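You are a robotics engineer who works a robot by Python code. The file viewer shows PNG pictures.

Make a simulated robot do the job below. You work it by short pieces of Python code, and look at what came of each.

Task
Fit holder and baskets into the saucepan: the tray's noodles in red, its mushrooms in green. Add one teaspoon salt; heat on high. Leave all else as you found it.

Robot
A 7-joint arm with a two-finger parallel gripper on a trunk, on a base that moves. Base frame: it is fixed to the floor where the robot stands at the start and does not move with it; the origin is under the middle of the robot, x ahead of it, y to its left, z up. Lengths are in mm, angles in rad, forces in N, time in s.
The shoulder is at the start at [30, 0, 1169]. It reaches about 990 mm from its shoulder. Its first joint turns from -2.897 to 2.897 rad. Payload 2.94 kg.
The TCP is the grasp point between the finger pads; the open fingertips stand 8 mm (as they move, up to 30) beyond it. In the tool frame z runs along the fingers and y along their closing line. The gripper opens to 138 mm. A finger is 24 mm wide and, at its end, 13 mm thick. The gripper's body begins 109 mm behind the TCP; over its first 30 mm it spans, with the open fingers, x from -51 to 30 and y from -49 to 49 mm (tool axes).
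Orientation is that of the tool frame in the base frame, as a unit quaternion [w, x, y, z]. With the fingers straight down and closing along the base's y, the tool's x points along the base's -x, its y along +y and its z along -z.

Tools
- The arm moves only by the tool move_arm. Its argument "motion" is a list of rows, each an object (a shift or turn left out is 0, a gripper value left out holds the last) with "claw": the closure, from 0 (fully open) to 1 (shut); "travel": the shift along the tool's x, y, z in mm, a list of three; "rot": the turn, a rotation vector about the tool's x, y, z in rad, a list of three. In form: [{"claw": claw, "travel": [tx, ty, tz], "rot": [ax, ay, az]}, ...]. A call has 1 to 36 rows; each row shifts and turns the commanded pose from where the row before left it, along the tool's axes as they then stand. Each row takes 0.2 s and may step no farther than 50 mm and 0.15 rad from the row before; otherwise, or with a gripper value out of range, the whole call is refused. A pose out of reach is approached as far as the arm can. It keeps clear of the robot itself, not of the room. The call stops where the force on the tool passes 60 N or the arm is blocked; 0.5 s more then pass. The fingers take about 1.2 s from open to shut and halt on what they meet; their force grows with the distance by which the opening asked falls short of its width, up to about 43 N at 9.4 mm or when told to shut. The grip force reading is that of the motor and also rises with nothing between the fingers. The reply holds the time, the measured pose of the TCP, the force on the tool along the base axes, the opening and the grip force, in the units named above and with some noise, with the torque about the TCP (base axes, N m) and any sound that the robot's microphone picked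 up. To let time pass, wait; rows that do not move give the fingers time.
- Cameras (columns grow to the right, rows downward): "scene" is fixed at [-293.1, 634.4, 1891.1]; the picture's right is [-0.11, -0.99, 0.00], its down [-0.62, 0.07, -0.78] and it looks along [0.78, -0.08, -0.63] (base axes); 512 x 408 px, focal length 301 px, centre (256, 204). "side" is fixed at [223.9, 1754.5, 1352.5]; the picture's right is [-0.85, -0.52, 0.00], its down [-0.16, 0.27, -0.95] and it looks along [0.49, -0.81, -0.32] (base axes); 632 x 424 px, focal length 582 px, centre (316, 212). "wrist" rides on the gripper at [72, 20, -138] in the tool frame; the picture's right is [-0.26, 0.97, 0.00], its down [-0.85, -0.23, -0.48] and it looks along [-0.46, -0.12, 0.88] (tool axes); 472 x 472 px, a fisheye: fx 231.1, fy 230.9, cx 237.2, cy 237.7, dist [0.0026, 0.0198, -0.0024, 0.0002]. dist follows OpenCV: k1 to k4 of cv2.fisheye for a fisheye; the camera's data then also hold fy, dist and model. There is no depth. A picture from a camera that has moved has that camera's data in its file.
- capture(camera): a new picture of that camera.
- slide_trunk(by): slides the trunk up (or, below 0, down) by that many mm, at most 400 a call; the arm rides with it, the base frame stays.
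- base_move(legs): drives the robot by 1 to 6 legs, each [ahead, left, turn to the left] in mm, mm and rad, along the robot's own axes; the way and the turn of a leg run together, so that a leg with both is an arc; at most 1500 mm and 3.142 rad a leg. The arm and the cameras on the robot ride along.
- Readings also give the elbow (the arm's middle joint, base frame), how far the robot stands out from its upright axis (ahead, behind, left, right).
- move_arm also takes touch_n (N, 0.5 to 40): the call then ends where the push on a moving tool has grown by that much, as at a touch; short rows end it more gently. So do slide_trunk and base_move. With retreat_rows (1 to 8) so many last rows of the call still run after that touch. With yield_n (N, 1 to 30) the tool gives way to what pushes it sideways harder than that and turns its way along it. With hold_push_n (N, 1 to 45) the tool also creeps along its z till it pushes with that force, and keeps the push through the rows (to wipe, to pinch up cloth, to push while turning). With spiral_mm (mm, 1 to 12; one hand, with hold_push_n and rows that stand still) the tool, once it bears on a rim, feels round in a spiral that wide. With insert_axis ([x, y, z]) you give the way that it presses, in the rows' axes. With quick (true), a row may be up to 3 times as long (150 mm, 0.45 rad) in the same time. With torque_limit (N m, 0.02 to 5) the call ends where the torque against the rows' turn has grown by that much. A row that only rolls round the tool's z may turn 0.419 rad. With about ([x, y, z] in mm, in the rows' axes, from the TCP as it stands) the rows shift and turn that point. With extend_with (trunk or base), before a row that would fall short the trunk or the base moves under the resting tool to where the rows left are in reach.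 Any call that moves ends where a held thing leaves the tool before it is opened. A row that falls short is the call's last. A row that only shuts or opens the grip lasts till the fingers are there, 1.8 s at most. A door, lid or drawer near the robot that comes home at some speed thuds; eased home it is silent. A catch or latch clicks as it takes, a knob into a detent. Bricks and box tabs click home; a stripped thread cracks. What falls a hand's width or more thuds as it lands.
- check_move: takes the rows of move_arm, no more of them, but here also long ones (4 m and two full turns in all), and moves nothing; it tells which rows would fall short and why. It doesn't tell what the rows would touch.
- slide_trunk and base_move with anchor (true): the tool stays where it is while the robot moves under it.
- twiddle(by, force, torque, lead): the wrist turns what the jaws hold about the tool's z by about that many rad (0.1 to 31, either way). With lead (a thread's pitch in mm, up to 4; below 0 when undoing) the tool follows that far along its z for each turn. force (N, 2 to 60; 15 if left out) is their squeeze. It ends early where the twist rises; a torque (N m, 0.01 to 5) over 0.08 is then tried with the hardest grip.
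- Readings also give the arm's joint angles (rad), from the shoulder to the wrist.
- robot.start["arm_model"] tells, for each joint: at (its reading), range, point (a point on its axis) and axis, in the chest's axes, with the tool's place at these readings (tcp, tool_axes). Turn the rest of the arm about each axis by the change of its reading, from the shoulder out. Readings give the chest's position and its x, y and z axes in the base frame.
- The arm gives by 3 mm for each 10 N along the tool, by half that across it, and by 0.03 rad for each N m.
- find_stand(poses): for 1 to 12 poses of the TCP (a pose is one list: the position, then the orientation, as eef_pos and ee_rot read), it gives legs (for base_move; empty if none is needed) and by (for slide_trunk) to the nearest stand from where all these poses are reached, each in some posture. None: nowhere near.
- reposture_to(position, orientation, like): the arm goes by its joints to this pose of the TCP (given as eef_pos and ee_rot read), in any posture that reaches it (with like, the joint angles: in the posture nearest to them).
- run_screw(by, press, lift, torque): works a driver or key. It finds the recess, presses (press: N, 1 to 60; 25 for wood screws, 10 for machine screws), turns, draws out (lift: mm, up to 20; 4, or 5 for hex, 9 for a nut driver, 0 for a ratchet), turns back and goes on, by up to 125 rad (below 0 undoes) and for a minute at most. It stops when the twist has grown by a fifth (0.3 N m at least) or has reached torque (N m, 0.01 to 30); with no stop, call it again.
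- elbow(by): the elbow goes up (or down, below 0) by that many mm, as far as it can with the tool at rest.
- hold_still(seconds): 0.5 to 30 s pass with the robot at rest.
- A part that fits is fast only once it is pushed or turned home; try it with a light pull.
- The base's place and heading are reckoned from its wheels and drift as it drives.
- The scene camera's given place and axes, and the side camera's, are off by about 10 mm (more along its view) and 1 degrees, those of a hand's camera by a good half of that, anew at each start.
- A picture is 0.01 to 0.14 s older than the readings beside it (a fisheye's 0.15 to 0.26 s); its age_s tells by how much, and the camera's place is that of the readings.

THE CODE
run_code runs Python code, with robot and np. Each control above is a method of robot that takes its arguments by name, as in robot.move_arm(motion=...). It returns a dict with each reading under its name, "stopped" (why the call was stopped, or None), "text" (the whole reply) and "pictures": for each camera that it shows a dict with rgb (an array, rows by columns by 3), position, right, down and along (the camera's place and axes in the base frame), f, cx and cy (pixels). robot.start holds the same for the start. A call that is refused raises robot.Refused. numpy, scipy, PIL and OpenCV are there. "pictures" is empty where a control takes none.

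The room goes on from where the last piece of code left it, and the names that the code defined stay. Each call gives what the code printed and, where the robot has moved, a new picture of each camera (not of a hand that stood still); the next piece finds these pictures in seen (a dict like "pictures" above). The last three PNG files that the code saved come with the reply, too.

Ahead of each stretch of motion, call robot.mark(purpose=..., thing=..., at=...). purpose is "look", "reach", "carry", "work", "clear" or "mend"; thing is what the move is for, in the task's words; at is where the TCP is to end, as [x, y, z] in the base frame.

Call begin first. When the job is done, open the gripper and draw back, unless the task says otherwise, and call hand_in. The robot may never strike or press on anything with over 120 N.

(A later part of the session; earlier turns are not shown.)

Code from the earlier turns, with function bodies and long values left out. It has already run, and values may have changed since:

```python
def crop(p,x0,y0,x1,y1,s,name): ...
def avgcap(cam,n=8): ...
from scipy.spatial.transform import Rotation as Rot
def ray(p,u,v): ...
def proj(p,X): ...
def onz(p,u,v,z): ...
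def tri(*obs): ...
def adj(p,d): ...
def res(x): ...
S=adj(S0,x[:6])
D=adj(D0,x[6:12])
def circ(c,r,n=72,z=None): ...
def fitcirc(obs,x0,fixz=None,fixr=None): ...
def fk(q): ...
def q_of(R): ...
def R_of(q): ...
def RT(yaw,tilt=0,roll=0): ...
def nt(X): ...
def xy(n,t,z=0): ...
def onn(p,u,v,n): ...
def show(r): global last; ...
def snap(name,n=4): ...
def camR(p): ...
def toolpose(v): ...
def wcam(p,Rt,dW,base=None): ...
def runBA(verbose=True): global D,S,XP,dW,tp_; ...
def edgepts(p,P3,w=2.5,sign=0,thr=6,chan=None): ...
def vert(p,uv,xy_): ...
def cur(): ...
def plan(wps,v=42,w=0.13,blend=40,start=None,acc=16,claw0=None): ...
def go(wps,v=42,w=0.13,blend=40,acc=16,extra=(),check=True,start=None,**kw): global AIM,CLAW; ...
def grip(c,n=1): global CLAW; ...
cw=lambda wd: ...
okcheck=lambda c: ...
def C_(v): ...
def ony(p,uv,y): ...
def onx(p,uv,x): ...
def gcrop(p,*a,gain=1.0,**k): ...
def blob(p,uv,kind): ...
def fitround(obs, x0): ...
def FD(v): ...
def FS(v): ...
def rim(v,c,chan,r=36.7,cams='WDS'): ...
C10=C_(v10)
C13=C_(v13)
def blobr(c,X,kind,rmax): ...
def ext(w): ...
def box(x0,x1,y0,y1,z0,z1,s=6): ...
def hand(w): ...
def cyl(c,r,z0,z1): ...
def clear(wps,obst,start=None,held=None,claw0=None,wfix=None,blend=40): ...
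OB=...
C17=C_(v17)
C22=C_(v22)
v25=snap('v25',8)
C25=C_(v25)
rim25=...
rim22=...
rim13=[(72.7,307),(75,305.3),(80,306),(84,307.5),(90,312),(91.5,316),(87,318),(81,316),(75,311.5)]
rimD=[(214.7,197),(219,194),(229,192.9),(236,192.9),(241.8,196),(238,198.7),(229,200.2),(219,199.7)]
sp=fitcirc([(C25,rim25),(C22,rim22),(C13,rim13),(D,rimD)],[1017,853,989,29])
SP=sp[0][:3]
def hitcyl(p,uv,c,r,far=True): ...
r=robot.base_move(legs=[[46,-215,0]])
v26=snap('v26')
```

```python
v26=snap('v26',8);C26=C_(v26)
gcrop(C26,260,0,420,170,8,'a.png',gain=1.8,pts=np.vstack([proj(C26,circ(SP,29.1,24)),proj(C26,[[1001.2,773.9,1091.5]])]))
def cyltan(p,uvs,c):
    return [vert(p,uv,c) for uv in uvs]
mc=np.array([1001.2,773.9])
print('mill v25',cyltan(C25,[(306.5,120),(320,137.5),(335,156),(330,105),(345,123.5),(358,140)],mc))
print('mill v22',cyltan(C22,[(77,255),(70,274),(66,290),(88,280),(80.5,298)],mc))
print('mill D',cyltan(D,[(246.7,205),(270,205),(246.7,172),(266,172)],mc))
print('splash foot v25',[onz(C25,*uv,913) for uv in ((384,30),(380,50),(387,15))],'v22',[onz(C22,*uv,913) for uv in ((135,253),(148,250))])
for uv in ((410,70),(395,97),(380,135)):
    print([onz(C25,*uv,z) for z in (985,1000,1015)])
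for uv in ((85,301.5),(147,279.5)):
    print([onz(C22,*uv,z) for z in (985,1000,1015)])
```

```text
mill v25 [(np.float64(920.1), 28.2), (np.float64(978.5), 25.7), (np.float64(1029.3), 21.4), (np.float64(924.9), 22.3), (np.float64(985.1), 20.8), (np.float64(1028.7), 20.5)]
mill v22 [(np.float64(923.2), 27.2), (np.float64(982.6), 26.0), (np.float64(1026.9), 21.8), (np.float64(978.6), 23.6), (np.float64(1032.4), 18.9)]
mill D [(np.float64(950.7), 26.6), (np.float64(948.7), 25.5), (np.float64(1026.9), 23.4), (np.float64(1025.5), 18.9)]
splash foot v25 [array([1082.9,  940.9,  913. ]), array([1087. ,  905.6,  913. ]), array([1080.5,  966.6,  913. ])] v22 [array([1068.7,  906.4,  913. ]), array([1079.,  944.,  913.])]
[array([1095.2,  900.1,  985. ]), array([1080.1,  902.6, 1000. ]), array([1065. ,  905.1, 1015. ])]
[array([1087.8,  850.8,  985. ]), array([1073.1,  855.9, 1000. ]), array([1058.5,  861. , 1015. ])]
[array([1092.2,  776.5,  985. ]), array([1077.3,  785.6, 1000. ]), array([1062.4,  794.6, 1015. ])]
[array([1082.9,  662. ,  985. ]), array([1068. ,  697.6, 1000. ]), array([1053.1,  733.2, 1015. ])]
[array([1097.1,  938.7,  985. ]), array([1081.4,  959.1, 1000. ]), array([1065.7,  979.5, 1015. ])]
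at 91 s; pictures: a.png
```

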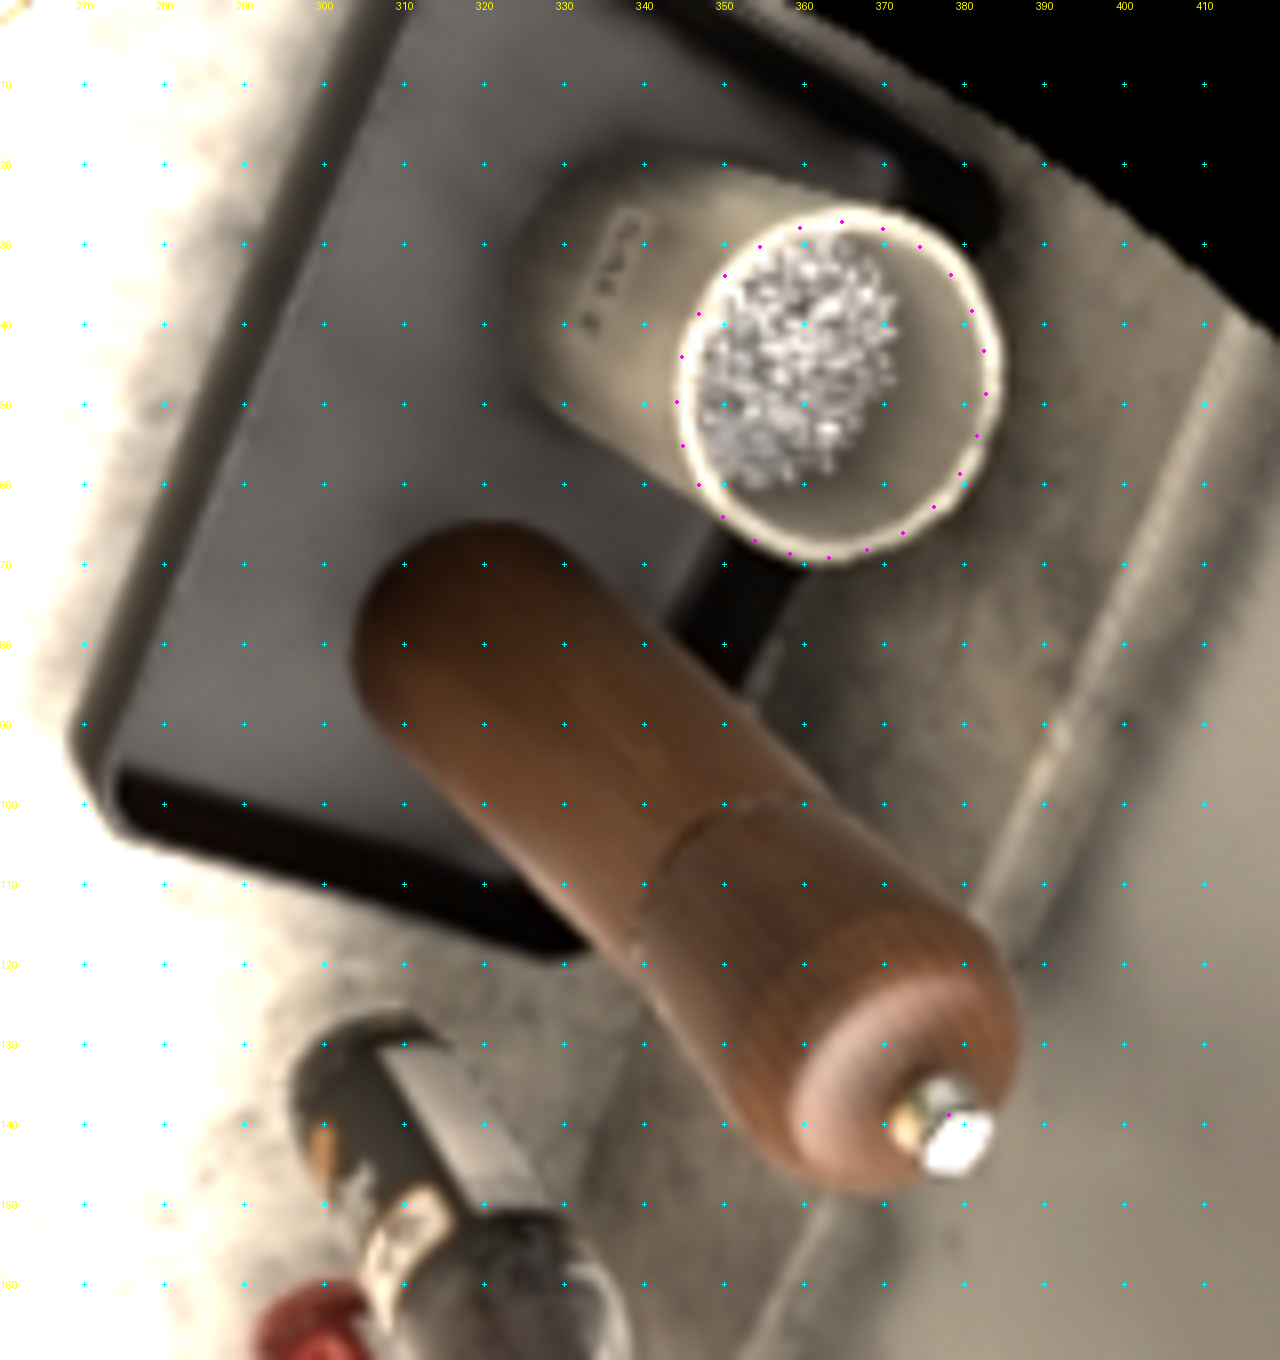

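```python
cb=onz(C22,104,227.5,913);print('caddy rim',cb,vert(C22,(101,236),cb), tri((C22,101,236),(C25,322,33)))
def plane(n,d): n=np.array(n,float);return lambda P:d-P@n
def boxo(lo,hi,R_=np.eye(3)):
    lo=np.array(lo,float);hi=np.array(hi,float)
    def f(P):
        Q=P@R_;q=np.maximum(lo-Q,Q-hi);return np.linalg.norm(np.maximum(q,0),axis=1)+np.minimum(q.max(1),0)
    return f
Rk=Rot.from_euler('z',-2.9,degrees=True).as_matrix()
nn=lambda x,y:x*Rk[0,0]+y*Rk[1,0]
SP=np.array([1019.6,849.3,987.7])
OB2={'pot':cyl(SP,30.7,900,989),'mill':cyl([999,775.5],24.5,900,1095),'splash':boxo([nn(1077,870),-500,900],[1200,1300,1000],Rk),'wall':plane(Rk[:,0],nn(1090,870)),
'sill':boxo([nn(1046,853),-100,1158],[1200,1145,1188],Rk),'bowl':OB['bowl'],'bag':OB['bag'],'jar':cyl([836,766],35,900,1021),'panh':OB['panh'],'bigh':OB['bigh'],'big':OB['big']}
Rs=RT(-52,48);Gs=np.array([SP[0],SP[1],970])-Rs[:,2]*17
wS=[(Gs-Rs[:,2]*125+[0,0,15],Rs,cw(74)),(Gs-Rs[:,2]*62,Rs,cw(72))]
print(clear(wS+[(Gs,Rs,cw(71))],OB2))
robot.mark(purpose='reach',thing='salt',at=Gs.round().tolist())
r=go(wS,v=36,w=0.13,acc=13)
v27=snap('v27',6);C27=C_(v27)
gcrop(C27,130,110,350,330,5.5,'a.png',gain=1.5,pts=np.vstack([proj(C27,circ(SP,29.1,24)),proj(C27,circ([999,775.5,965],24.5,24))]))
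```

```text
caddy rim [963.9 912.  913. ] (np.float64(938.2), 1.1) (array([965.4, 912.7, 938.8]), array([0.6, 0.6]))
{'pot': (4.8, 'fingers', 0.98), 'mill': (8.4, 'fingers', 0.98), 'splash': (9.6, 'fingers', 0.98), 'wall': (22.6, 'fingers', 0.98), 'sill': (61.2, 'body', 0.85), 'bowl': (8.4, 'cam', 0.96), 'bag': (36.4, 'cam', 0.9), 'jar': (81.7, 'fingers', 0.35), 'panh': (143.6, 'cam', 0.67), 'bigh': (267.6, 'cam', 0.62), 'big': (246.2, 'cam', 0.67)}
11 rows; every row is in reach
stopped: None | t 93.5 | pos [ 982.5  895.6 1022.1] nt [ 917.6  962.  1022.1] | q [0.364, 0.402, 0.821, -0.178] | F [-0.1, -0.1, 0.1] M [0.02, 0.0, -0.01] | w 73.4 gf 0.1
["joints allow a turn about the tool's z of: [2.443, -4.538]", 'stops so far: 1']
  err [-1.3  0.7 -0.4] [ 0.25  0.03 -0.19] joints [-0.211, 1.14, -0.606, 1.087, -0.267, 0.483, 1.194]
at 93 s; pictures: scene, wrist, side, a.png
```

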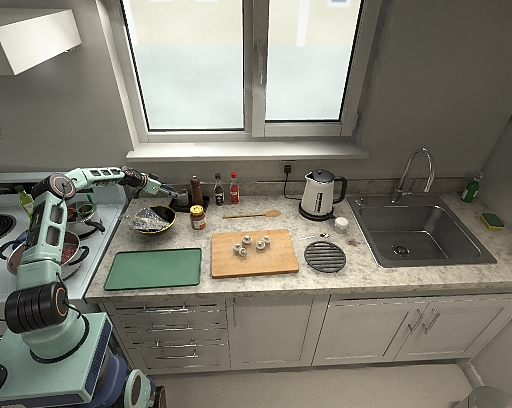

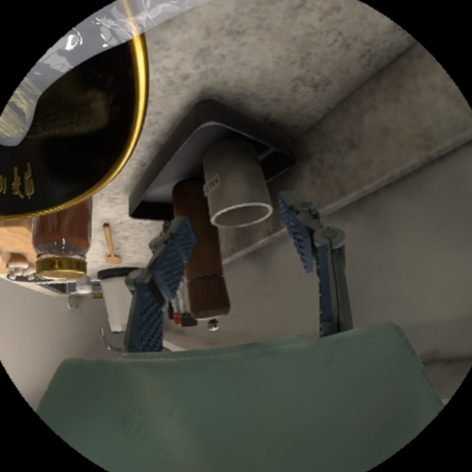

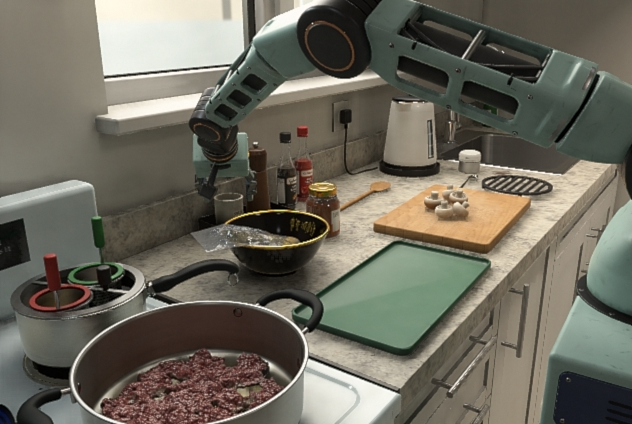

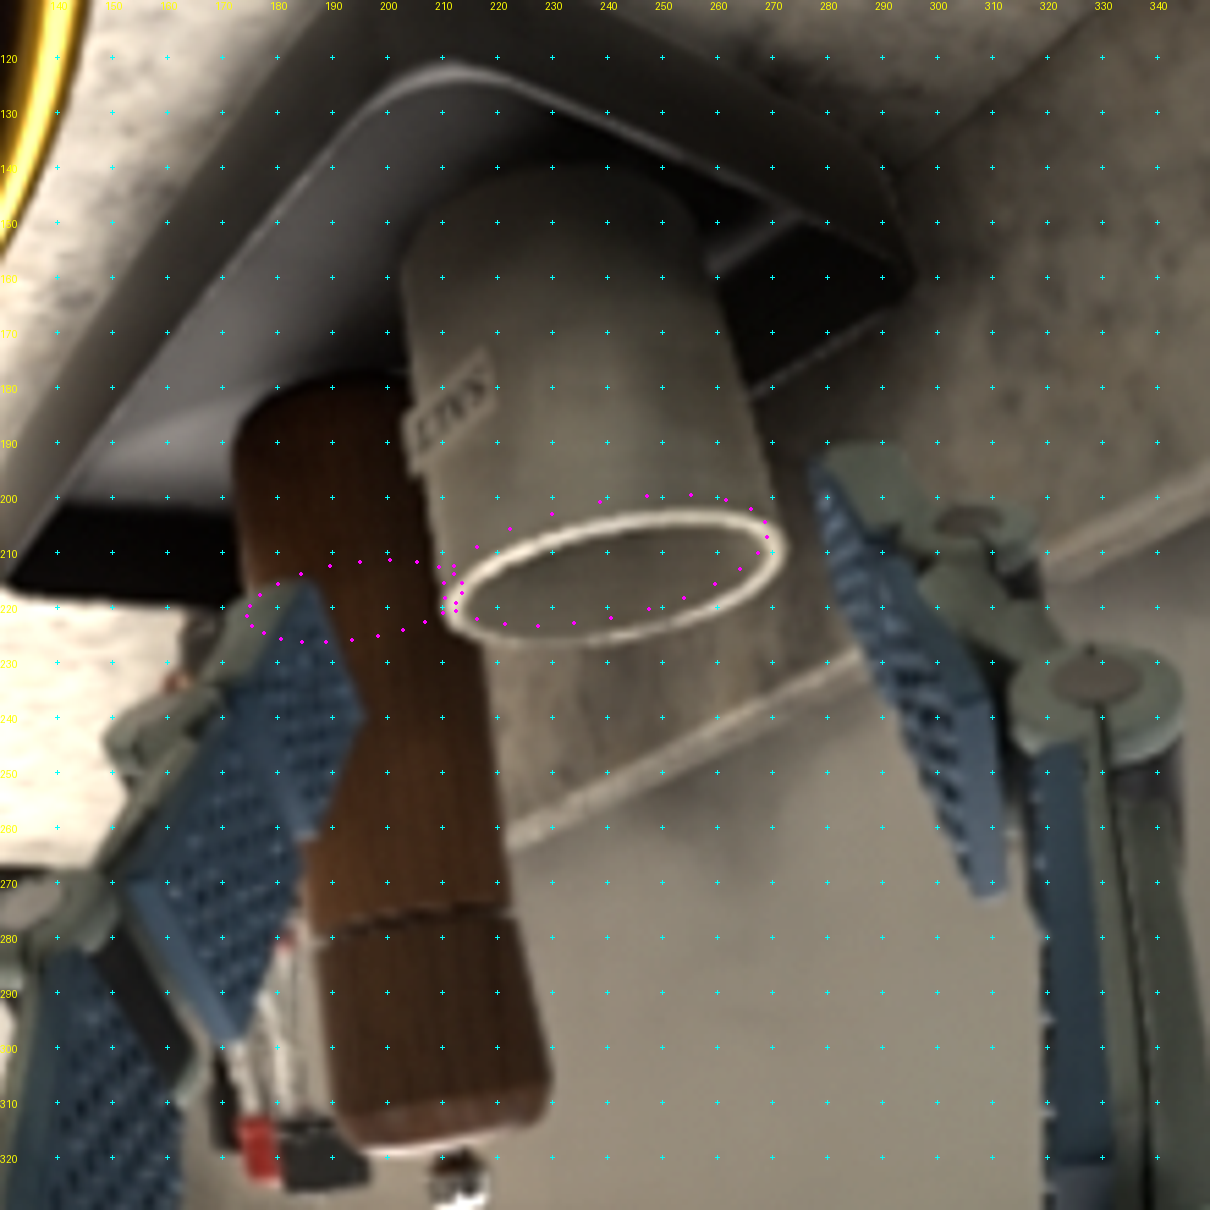

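```python
rim27=[(211.8,220),(216,213.5),(226,208.5),(240,204.8),(255,203.3),(266,204.8),(271,209),(266.5,215.7),(256,221),(242,225.2),(228,226.7),(216,225)]
rim26=[(345.2,49),(346.5,40),(351,32),(358,27),(366,25.8),(375,29.5),(381,36.5),(383.7,46),(381,57),(373,65.5),(363,68.7),(353,66),(347,58)]
sp=fitcirc([(C25,rim25),(C26,rim26),(C27,rim27)],[1017,853,989,29]);print(sp)
sp2=fitcirc([(C26,rim26),(C27,rim27)],[1017,853,989,29]);print(sp2)
bw=fitcirc([(C27,[(137,20),(142,70),(140,120),(128,160),(100,192),(60,208),(10,217)]),(C25,[(114,10),(130,42),(165,67),(205,73),(245,67),(285,40),(302,5)]),(C22,[(2,170),(10,205),(40,230),(65,237),(90,225),(93,205)])],[812,960,993,96]);print(bw)
SP=sp2[0][:3];OB2['pot']=cyl(SP,30.7,900,SP[2]+1);OB2['bowl']=cyl(bw[0],bw[0][3]+2,900,bw[0][2]+2);OB2['mill']=cyl([998,776.5],24.5,900,1095)
Gs=np.array([SP[0],SP[1],SP[2]-17])-Rs[:,2]*17
print(Gs,clear([(Gs,Rs,cw(72))],OB2))
```

```text
(array([1017. ,  850.8,  992.3,   28.9]), np.float64(0.7959745791740411))
(array([1017.6,  851.2,  992.3,   29.1]), np.float64(0.753392197606346))
(array([818.1, 957.5, 992.1,  96.8]), np.float64(1.4369761270003947))
[1009.9  861.2  986.7] {'pot': (5.2, 'fingers', 0.5), 'mill': (9.5, 'fingers', 0.88), 'splash': (11.4, 'fingers', 0.88), 'wall': (24.3, 'fingers', 0.88), 'sill': (60.0, 'body', 0.88), 'bowl': (6.4, 'cam', 0.88), 'bag': (36.1, 'cam', 0.0), 'jar': (98.6, 'fingers', 0.75), 'panh': (158.7, 'cam', 0.0), 'bigh': (279.0, 'wrist', 0.0), 'big': (265.2, 'cam', 0.0)}
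at 93 s; pictures: none, as the robot has not moved
```

```python
Rs=RT(-52,45);Gs=np.array([SP[0],SP[1],SP[2]-19])-Rs[:,2]*16.5
print(Gs,clear([(Gs,Rs,cw(72))],OB2))
robot.mark(purpose='reach',thing='salt',at=Gs.round().tolist())
r=go([(Gs,Rs,cw(72))],v=10,acc=10,touch_n=3)
v28=snap('v28',4);C28=C_(v28)
gcrop(C28,130,110,350,330,5.5,'a.png',gain=1.5,pts=np.vstack([proj(C28,circ(SP,29.1,24)),proj(C28,circ([998,776.5,965],24.5,24))]))
```

```text
[1010.5  860.4  985. ] {'pot': (5.2, 'fingers', 0.5), 'mill': (9.1, 'fingers', 0.88), 'splash': (11.1, 'fingers', 0.88), 'wall': (24.0, 'fingers', 0.88), 'sill': (54.4, 'body', 0.88), 'bowl': (13.1, 'cam', 0.88), 'bag': (36.7, 'cam', 0.0), 'jar': (98.6, 'fingers', 0.62), 'panh': (159.2, 'cam', 0.0), 'bigh': (280.5, 'wrist', 0.0), 'big': (265.6, 'cam', 0.0)}
7 rows; every row is in reach
stopped: None | t 96.3 | pos [1009.9  858.7  985.1] nt [947.5 927.1 985.1] | q [0.346, 0.402, 0.83, -0.172] | F [0.6, -0.6, 0.1] M [0.01, 0.04, 0.03] | w 73.4 gf 0.0
["joints allow a turn about the tool's z of: [2.269, -4.363]", 'stops so far: 1']
  err [-0.5 -1.5 -0.1] [-0.49  0.03  0.1 ] joints [-0.04, 1.295, -0.503, 0.782, -0.23, 0.59, 1.082]
at 96 s; pictures: scene, wrist, side, a.png
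```

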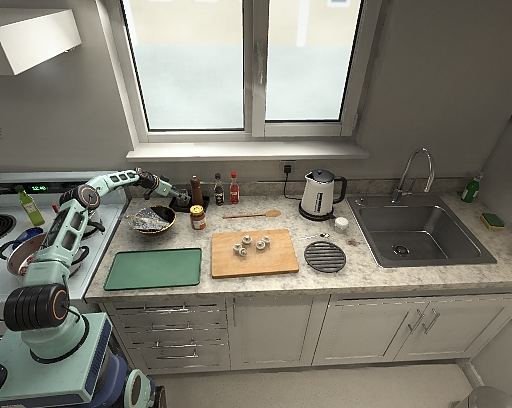

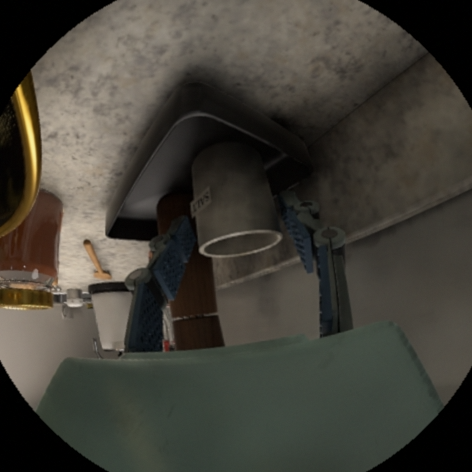

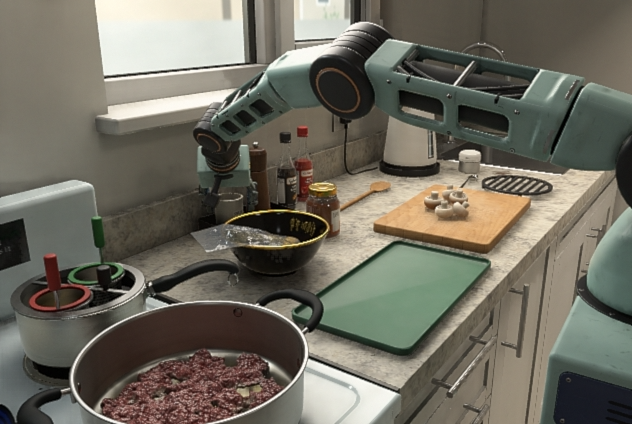

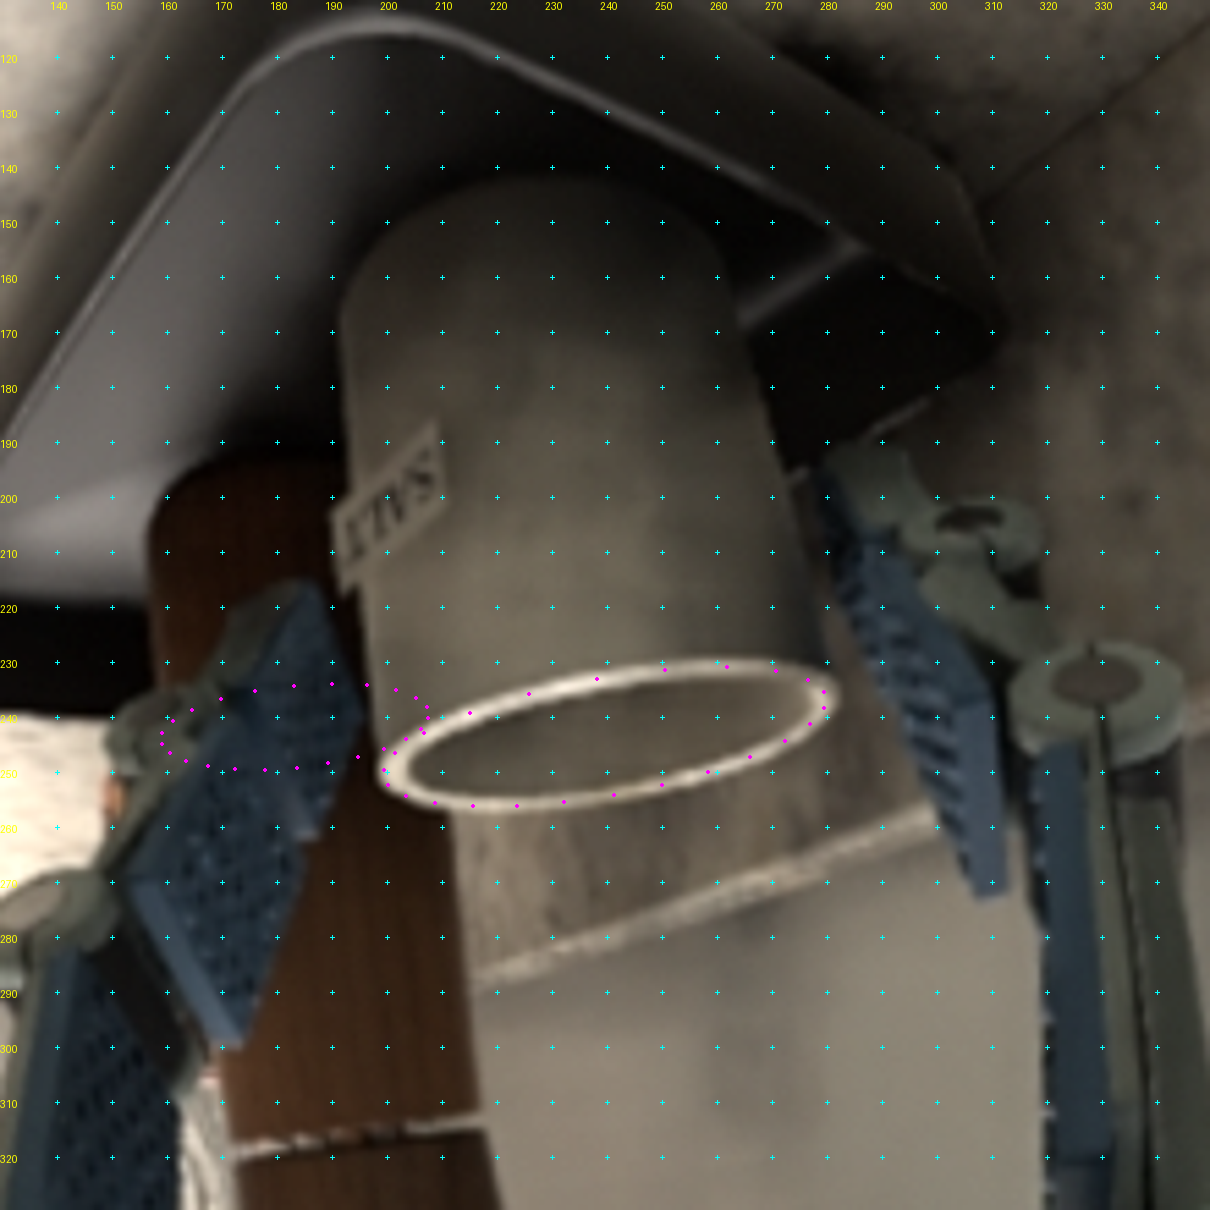

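```python
r=robot.move_arm(motion=[{'travel':[0,1.5,0.5],'claw':cw(69)},{'claw':1.0}]);CLAW=1.0;show(r)
v29=snap('v29',4);C29=C_(v29);p29,R29=toolpose(v29)
gcrop(C29,130,110,350,330,4.5,'b.png',gain=1.5)
assert 56<r['width']<64
robot.mark(purpose='carry',thing='salt',at=[610,890,985])
r=go([(p29+[-1,1,18],R29),(p29+[-10,4,42],R29)],v=12,acc=5,blend=8)
v30=snap('v30',2);C30=C_(v30)
gcrop(C30,130,110,350,330,4.5,'a.png',gain=1.5)
```

```text
stopped: None | t 97.6 | pos [1012.2  859.9  982.7] nt [949.8 928.4 982.7] | q [0.346, 0.403, 0.83, -0.17] | F [-0.6, -0.3, 0.5] M [-0.03, -0.02, 0.02] | w 57.3 gf 42.0
6 rows; every row is in reach
stopped: None | t 99.4 | pos [1002.8  864.8 1026.1] nt [ 940.   932.6 1026.1] | q [0.346, 0.403, 0.83, -0.17] | F [-0.6, 0.9, -2.5] M [0.04, -0.01, 0.03] | w 57.3 gf 41.4
["joints allow a turn about the tool's z of: [2.269, -4.363]", 'stops so far: 1']
  err [0.5 0.8 0.2] [ 0.04 -0.05  0.06] joints [-0.065, 1.187, -0.501, 0.881, -0.232, 0.592, 1.052]
at 99 s; pictures: scene, wrist, side, b.png, a.png
```

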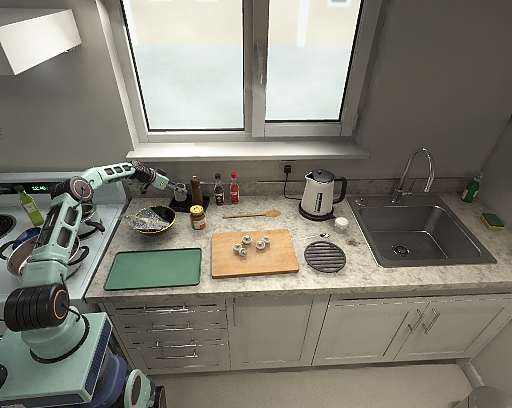

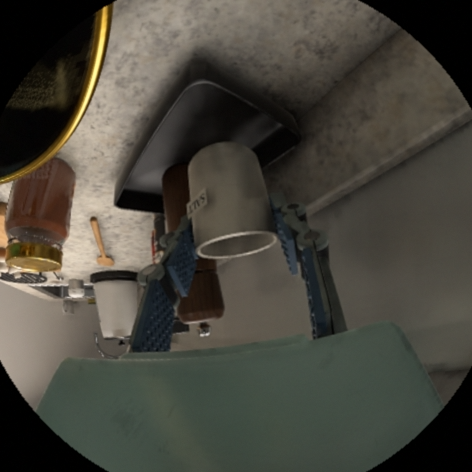

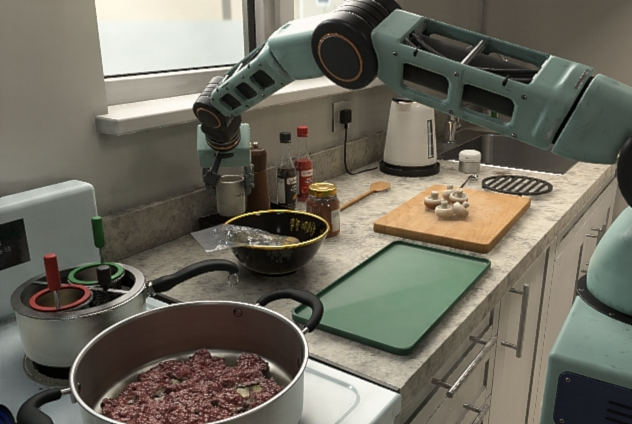

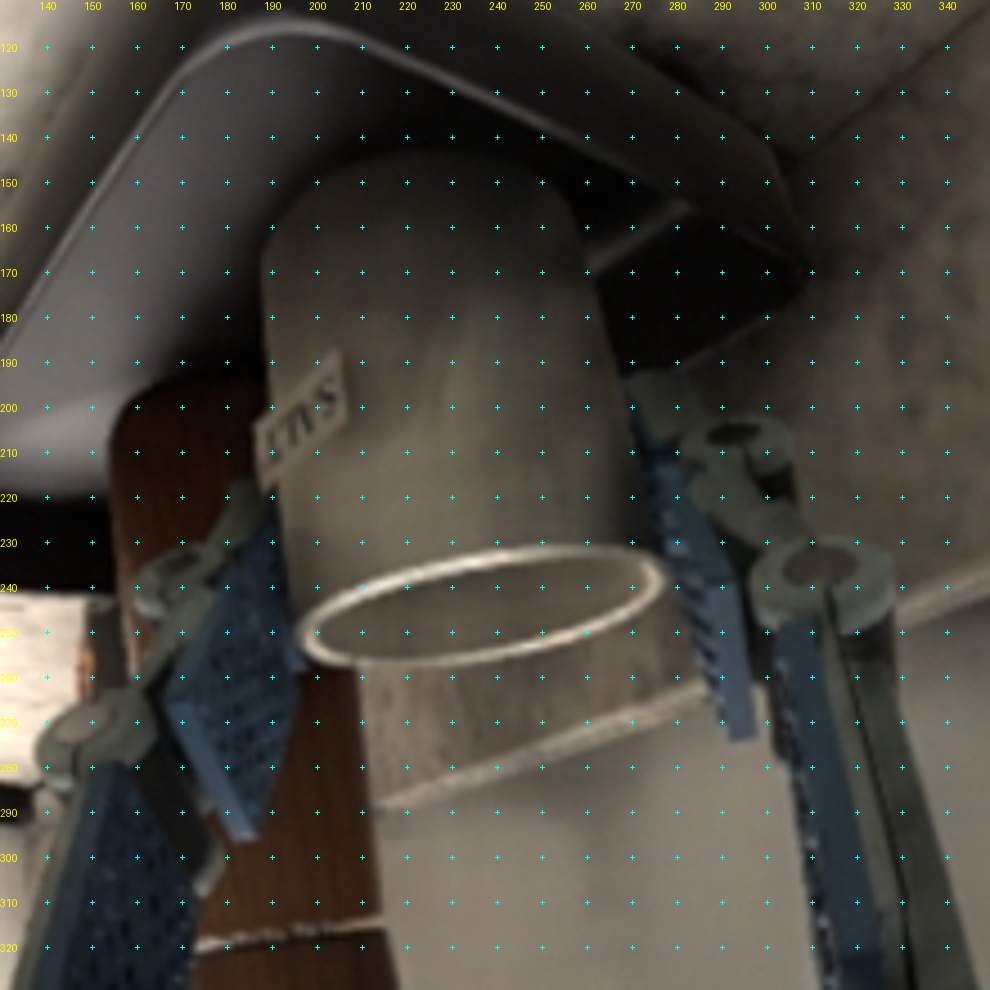

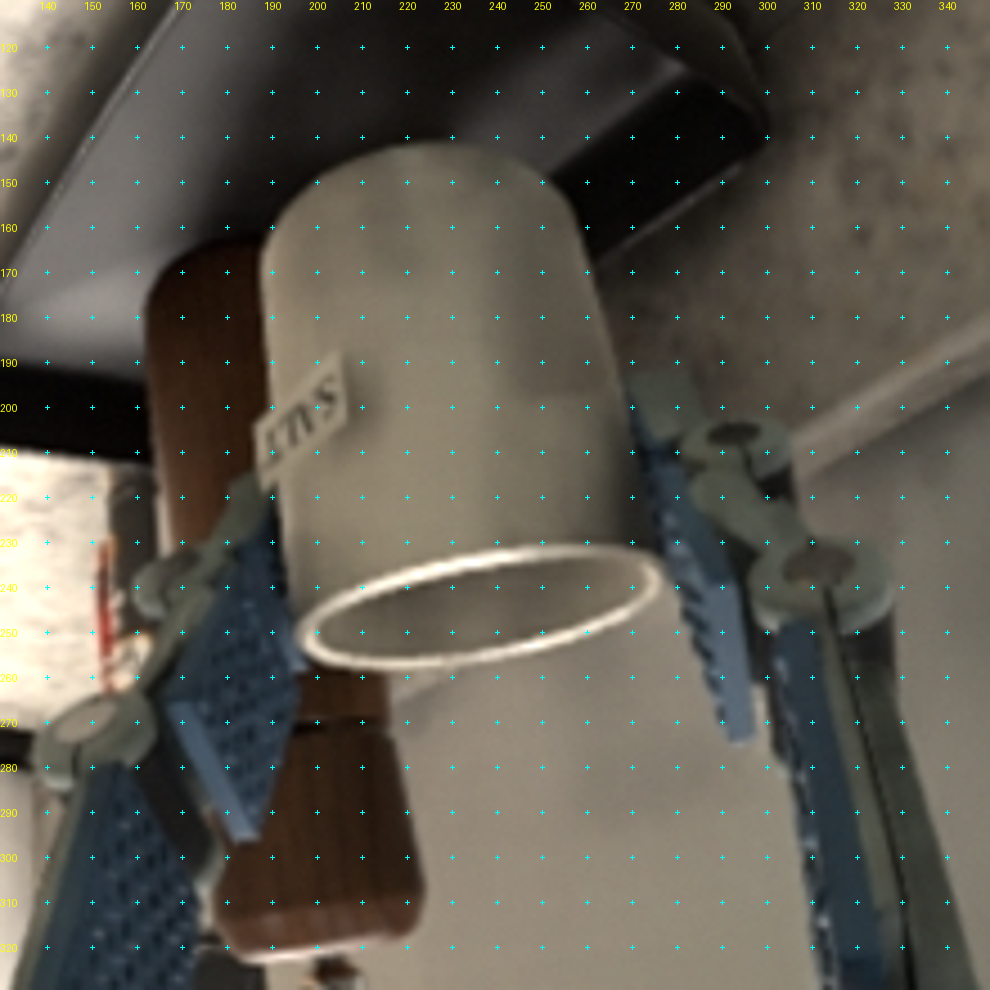

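```python
pot_t=R29.T@(SP-p29)
heldpot=np.vstack([(circ(SP-[0,0,dz],30.7,16)-p29)@R29 for dz in (0,25,50,74)])
Rs2=RT(-62,45)
PT=np.array([622,868,SP[2]]);Ps=PT-Rs2@pot_t
OB3={k:v for k,v in OB2.items() if k!='pot'}
wP=[([965,868,1100],Rs),(Ps+[25,0,112],Rs2),(Ps+[0,0,50],Rs2),(Ps+[0,0,10],Rs2)]
print(Ps,clear(wP,OB3,held=heldpot,wfix=58))
r=go(wP,v=30,acc=7)
p,R_=cur()
r=go([(p+[0,0,-17],Rs2)],v=2.5,acc=3,touch_n=3.5)
v31=snap('v31',2);C31=C_(v31)
gcrop(C31,130,110,350,330,4.5,'a.png',gain=1.2)
```

```text
[618.2 877.8 984. ] {'mill': (17.9, 'fingers', 0.0), 'splash': (32.7, 'fingers', 0.0), 'wall': (39.1, 'fingers', 0.0), 'sill': (39.2, 'body', 0.0), 'bowl': (37.3, 'held', 0.62), 'bag': (72.3, 'cam', 0.0), 'jar': (33.4, 'held', 0.4), 'panh': (150.4, 'cam', 0.49), 'bigh': (112.9, 'cam', 0.98), 'big': (177.5, 'cam', 0.98)}
21 rows; every row is in reach
stopped: None | t 103.9 | pos [617.5 875.9 994.3] nt [554.9 916.8 994.3] | q [0.327, 0.473, 0.794, -0.2] | F [0.1, 0.1, -2.3] M [-0.02, -0.03, -0.03] | w 57.3 gf 41.4
["joints allow a turn about the tool's z of: [3.142, -5.76]", 'stops so far: 1']
  err [-1.3 -1.2 -0.1] [-0.12  0.33  0.23] joints [-0.759, 0.908, -1.084, 2.412, -0.316, -0.225, 1.457]
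8 rows; every row is in reach
stopped: stopped in row 7: the force on the tool changed by as much as was asked; the commanded pose now lies on the row's line, as far along as the tool got | t 105.7 | pos [618.3 875.8 984.9] nt [555.7 916.8 984.9] | q [0.33, 0.474, 0.792, -0.198] | F [-0.8, 0.8, -3.0] M [-0.04, 0.01, 0.0] | w 57.3 gf 41.9
["joints allow a turn about the tool's z of: [3.142, -5.76]", 'stops so far: 1', "stopped in row 7: the force on the tool changed by as much as was asked; the commanded pose now lies on the row's line, as far along as the tool got"]
  err [ 1.7 -0.8  8.4] [-0.19 -0.13  0.18] joints [-0.747, 0.937, -1.066, 2.41, -0.293, -0.253, 1.463]
at 106 s; pictures: scene, wrist, side, a.png
```

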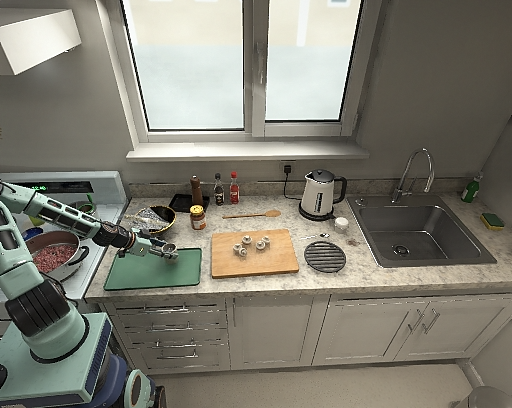

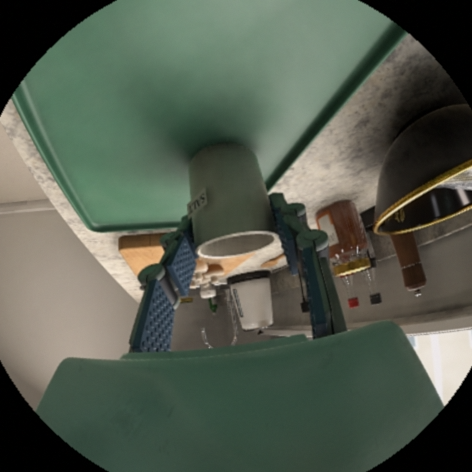

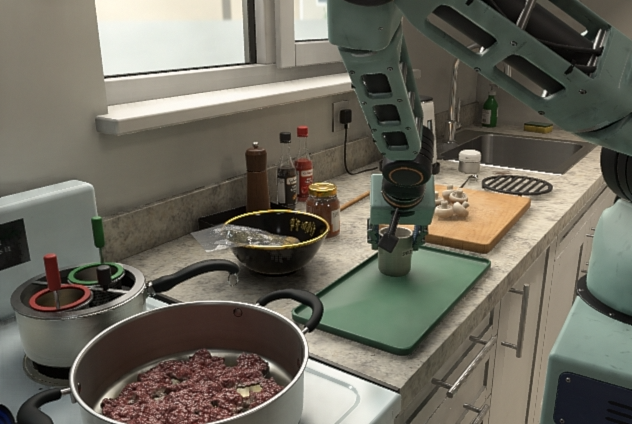

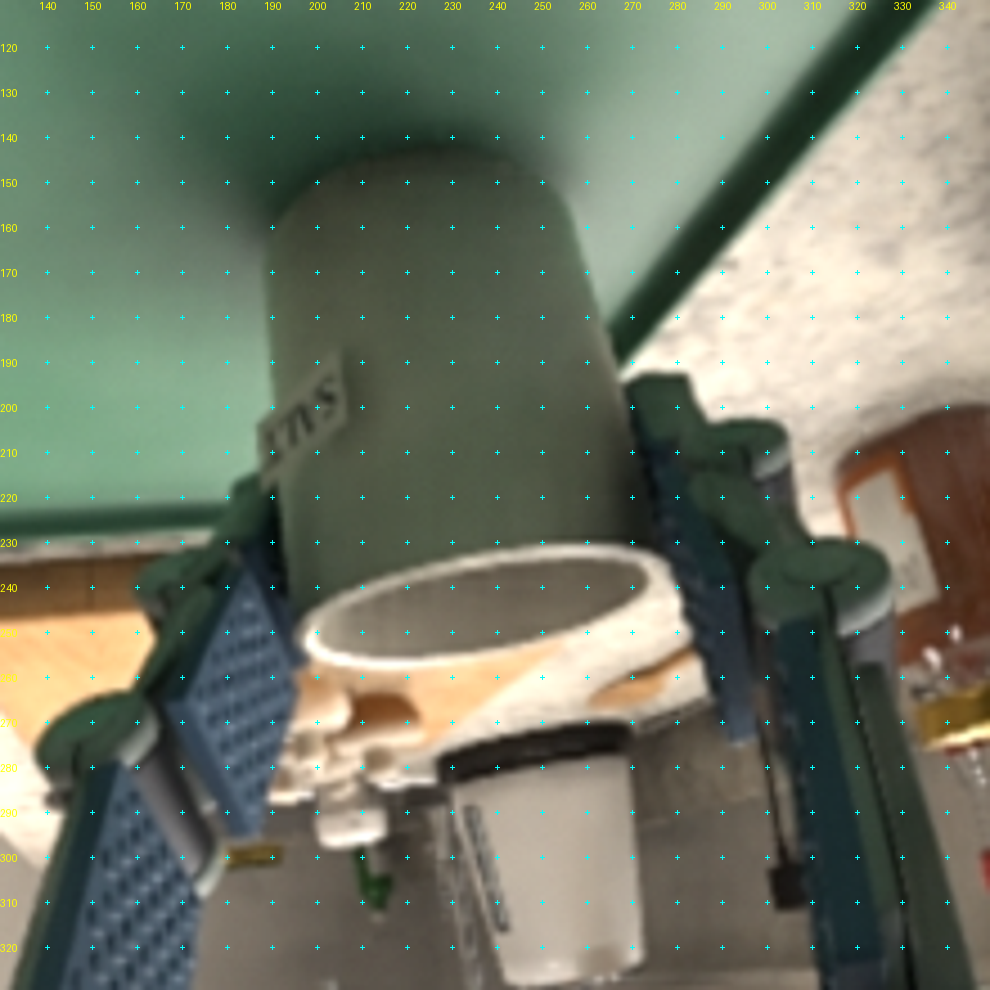

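```python
robot.mark(purpose='clear',thing='salt',at=[600,905,1075])
r=robot.move_arm(motion=[{'travel':(Rs2.T@[0,0,-0.8]).tolist(),'claw':cw(56)},{'claw':cw(78)}]);CLAW=cw(78);show(r)
v32=snap('v32',2);p32,R32=toolpose(v32)
PT=p32+R32@pot_t;print('pot',PT)
OB3['pot']=cyl(PT,31,900,993)
for i,(c_) in enumerate(((670,460),(675,545),(637,492),(637,588),(605,560))): OB3['wm%d'%i]=cyl(c_,26,900,978)
OB3['board']=boxo([495,335,900],[760,725,938]);OB3['kettle']=cyl([898,190],95,900,1150)
wQ=[(p32+[-14,26,95],R32,cw(78)),([675,740,1105],RT(-75,50,-90),cw(50)),([742,565,1060],RT(-88,54,-179.9),cw(32))]
print(clear(wQ,OB3))
robot.mark(purpose='reach',thing='teaspoon',at=[702,296,934])
r=go(wQ,v=36,w=0.145,acc=14)
r=robot.base_move(legs=[[-33,-60,0],[-7,-120,0]]);show(r);print(r['text'])
v33=snap('v33',6);C33=C_(v33)
gcrop(C33,130,100,350,320,5.5,'a.png')
```

```text
stopped: None | t 106.7 | pos [617.7 874.9 983.5] nt [555.2 915.9 983.5] | q [0.33, 0.474, 0.792, -0.198] | F [0.2, 0.4, 0.7] M [0.0, 0.01, 0.0] | w 78.0 gf 0.1
pot [620.6 866.  992.7]
{'mill': (193.6, 'body', 0.99), 'splash': (285.9, 'fingers', 0.99), 'wall': (289.4, 'body', 0.99), 'sill': (246.5, 'body', 0.99), 'bowl': (57.8, 'fingers', 0.0), 'bag': (171.2, 'fingers', 0.0), 'jar': (86.1, 'body', 0.99), 'panh': (191.1, 'cam', 0.0), 'bigh': (112.6, 'cam', 0.01), 'big': (177.6, 'cam', 0.0), 'pot': (6.8, 'fingers', 0.01), 'wm0': (90.0, 'fingers', 0.99), 'wm1': (56.3, 'fingers', 0.99), 'wm2': (87.6, 'fingers', 0.99), 'wm3': (69.2, 'fingers', 0.89), 'wm4': (94.6, 'fingers', 0.92), 'board': (94.8, 'fingers', 0.99), 'kettle': (272.2, 'fingers', 0.99)}
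25 rows; every row is in reach
stopped: None | t 112.2 | pos [ 742.1  563.7 1060.9] nt [ 701.   614.1 1060.9] | q [0.316, 0.639, -0.621, 0.326] | F [-0.3, 0.7, -0.3] M [0.0, -0.02, -0.03] | w 32.7 gf 0.1
["joints allow a turn about the tool's z of: [5.585, -1.745]", 'stops so far: 1']
  err [ 0.6 -0.9  0.6] [-0.04  0.02 -0.38] joints [0.393, 0.962, -0.29, 1.276, -1.028, 0.644, -1.332]
stopped: None | t 114.9 | pos [ 702.   388.2 1060.9] nt [ 673.2  436.2 1060.9] | q [0.315, 0.64, -0.62, 0.327] | F [0.0, -0.8, 0.1] M [-0.04, 0.0, -0.02] | w 32.7 gf 0.0
clock: 114.9
eef_pos: [702.0, 388.2, 1060.9]
ee_rot: [0.315, 0.64, -0.62, 0.327]
force: [0.0, -0.8, 0.1]
moment: [-0.04, 0.0, -0.02]
width: 32.7
grasp_force: 0.0
joint angles: [0.391, 0.96, -0.291, 1.278, -1.03, 0.642, -1.328]
elbow: [462.6, 803.3, 1396.9]
trunk travel left (down, up): [-440.0, 14.0]
robot x, y, heading: [147.7, 930.6, 0.0]
stands out: [599.0, 283.0, 283.0, 577.0]
chest position: [147.7, 932.1, 1219.6]
chest axes: [[1.0, 0.0002, 0.0001], [-0.0002, 1.0, 0.0001], [-0.0001, -0.0001, 1.0]]
stops so far: 1
at 115 s; pictures: scene, wrist, side, a.png
```

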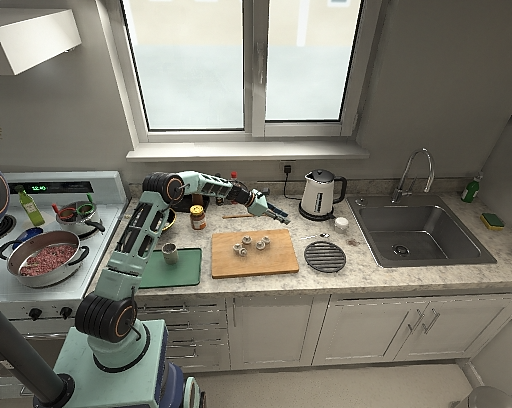

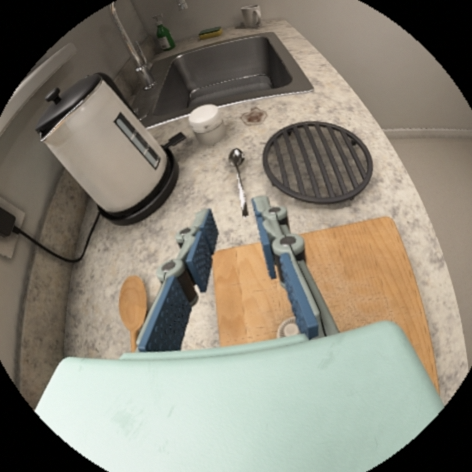

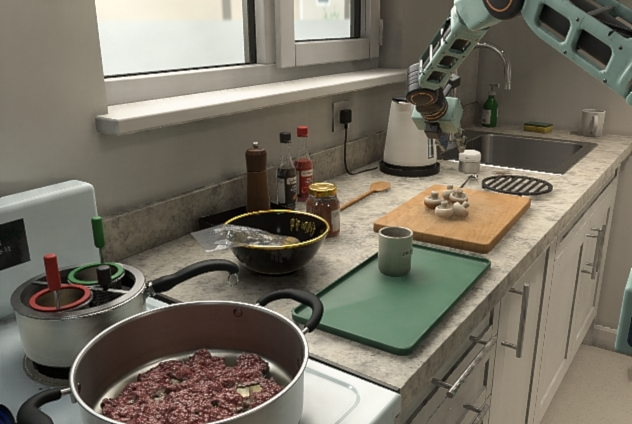

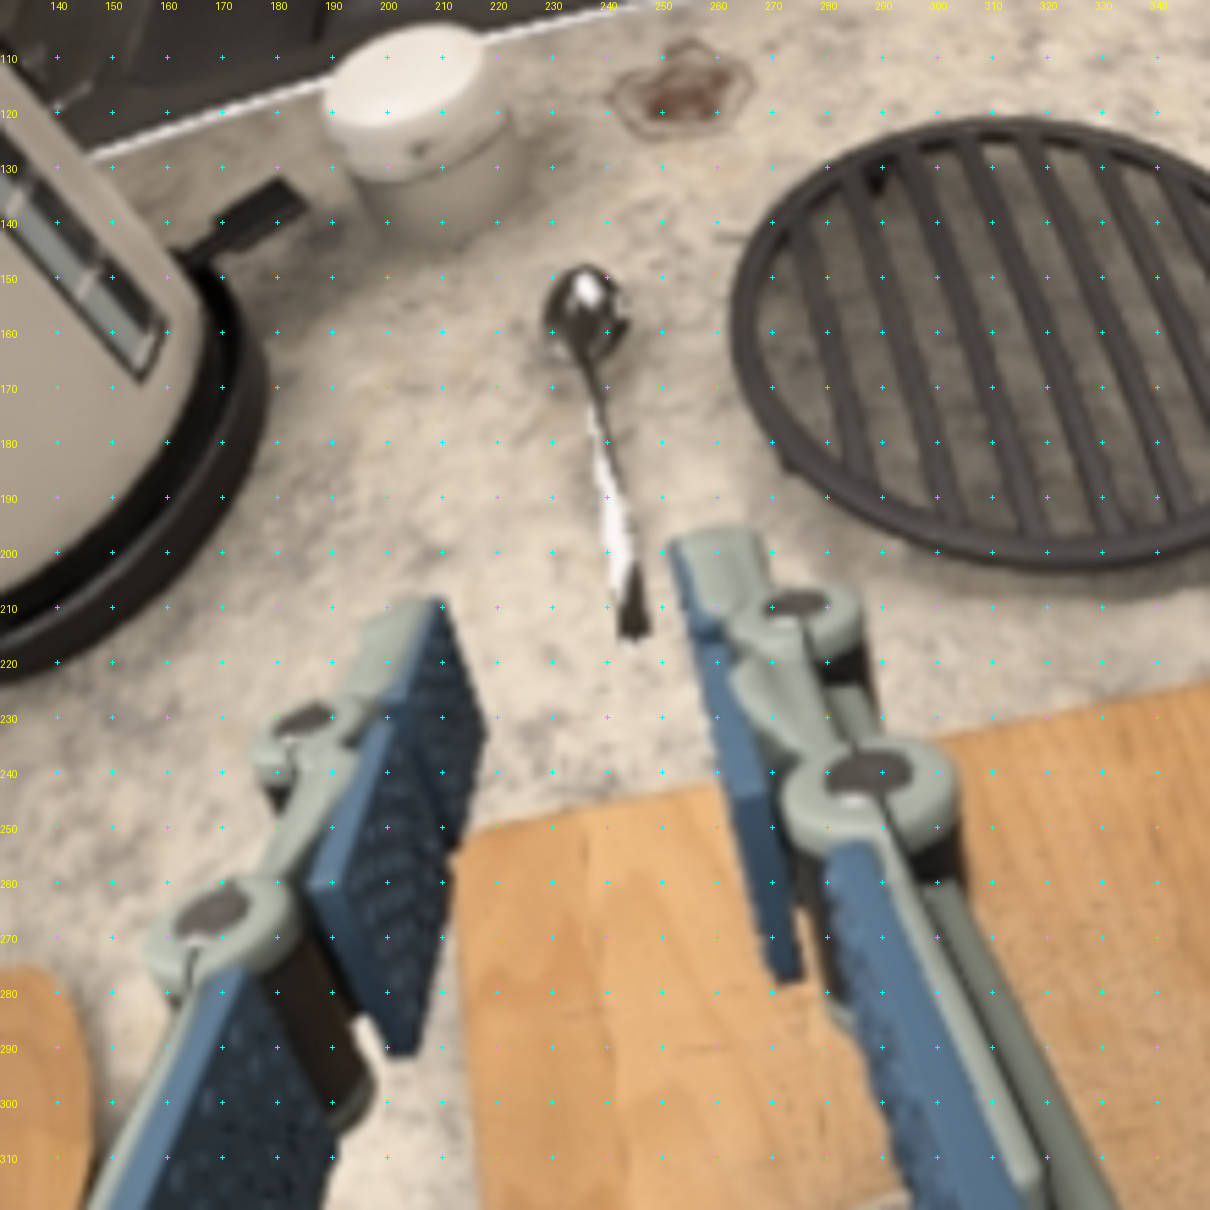

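```python
e_=onz(C33,244.8,215.8,915);t_=onz(C33,235.5,147.7,922);n_=onz(C33,235.7,166,925);m_=onz(C33,240.5,190,922)
print(e_,t_,n_,m_,'len',np.linalg.norm(e_-t_),'head',np.degrees(np.arctan2(*(t_-e_)[[1,0]])))
print('bowl w',onz(C33,228.5,157,922),onz(C33,243.7,157,922),'board',onz(C33,212,251.5,937),onz(C33,300,234,937),'trivet',onz(C33,262.5,160,925),onz(C33,272,183,925))
print('mush',onz(C33,290,328,972))
gcrop(C33,215,138,265,225,13,'c.png',step=5)
hd=np.degrees(np.arctan2(*(t_-e_)[[1,0]]));u=(t_-e_);u[2]=0;u/=np.linalg.norm(u)
Rsp=RT(hd,50,-180)
gp=e_+u*37;gp[2]=913.5
corner=np.array([-11.5,0,30.])
Gsp=gp-Rsp@corner;print(Gsp)
OB3['trivet']=cyl(onz(C33,318,161,925),93,900,930);OB3['board']=boxo([495,345,900],[760,725,938])
print(clear([(Gsp+[0,0,40],Rsp,cw(28)),(Gsp,Rsp,cw(24))],OB3))
r=go([(Gsp+[0,10,42],Rsp,cw(30))],v=34,acc=12)
v34=snap('v34',6);C34=C_(v34)
gcrop(C34,180,100,300,260,7.5,'a.png')
gcrop(v34['D'],380,100,520,230,7,'b.png')
```

```text
[709.1 290.9 915. ] [706.2 154.1 922. ] [710.3 201.  925. ] [708.9 249.1 922. ] len 137.01963250898262 head -91.22326925538651
bowl w [720.6 173.2 922. ] [695.1 181.7 922. ] board [754.9 345.9 937. ] [642.1 345.2 937. ] trivet [666.1 200.7 925. ] [660.7 250.7 925. ]
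mush [675.1 454.6 972. ]
[708.7 269.5 941.6]
{'mill': (297.8, 'wrist', 0.0), 'splash': (291.2, 'body', 0.96), 'wall': (303.4, 'body', 0.96), 'sill': (265.6, 'body', 0.71), 'bowl': (303.2, 'wrist', 0.0), 'bag': (427.9, 'wrist', 0.0), 'jar': (215.2, 'body', 0.0), 'panh': (512.9, 'wrist', 0.0), 'bigh': (545.2, 'wrist', 0.0), 'big': (595.9, 'wrist', 0.0), 'pot': (280.5, 'wrist', 0.0), 'wm0': (27.0, 'body', 0.96), 'wm1': (88.6, 'body', 0.96), 'wm2': (50.8, 'body', 0.96), 'wm3': (119.9, 'body', 0.0), 'wm4': (112.0, 'body', 0.08), 'board': (34.6, 'body', 0.96), 'kettle': (74.0, 'fingers', 0.83), 'trivet': (10.0, 'fingers', 0.96)}
7 rows; every row is in reach
stopped: None | t 116.7 | pos [710.2 277.8 982.7] nt [689.1 326.7 982.7] | q [-0.301, -0.634, 0.648, -0.296] | F [0.6, -0.1, 0.3] M [0.0, -0.01, 0.05] | w 29.7 gf 0.1
["joints allow a turn about the tool's z of: [5.061, -1.222]", 'stops so far: 1']
  err [ 1.8 -1.6 -0.3] [ 0.07 -0.08 -0.08] joints [0.668, 1.381, -0.096, 0.565, -0.845, 0.803, -1.723]
at 117 s; pictures: scene, wrist, side, c.png, a.png, b.png
```

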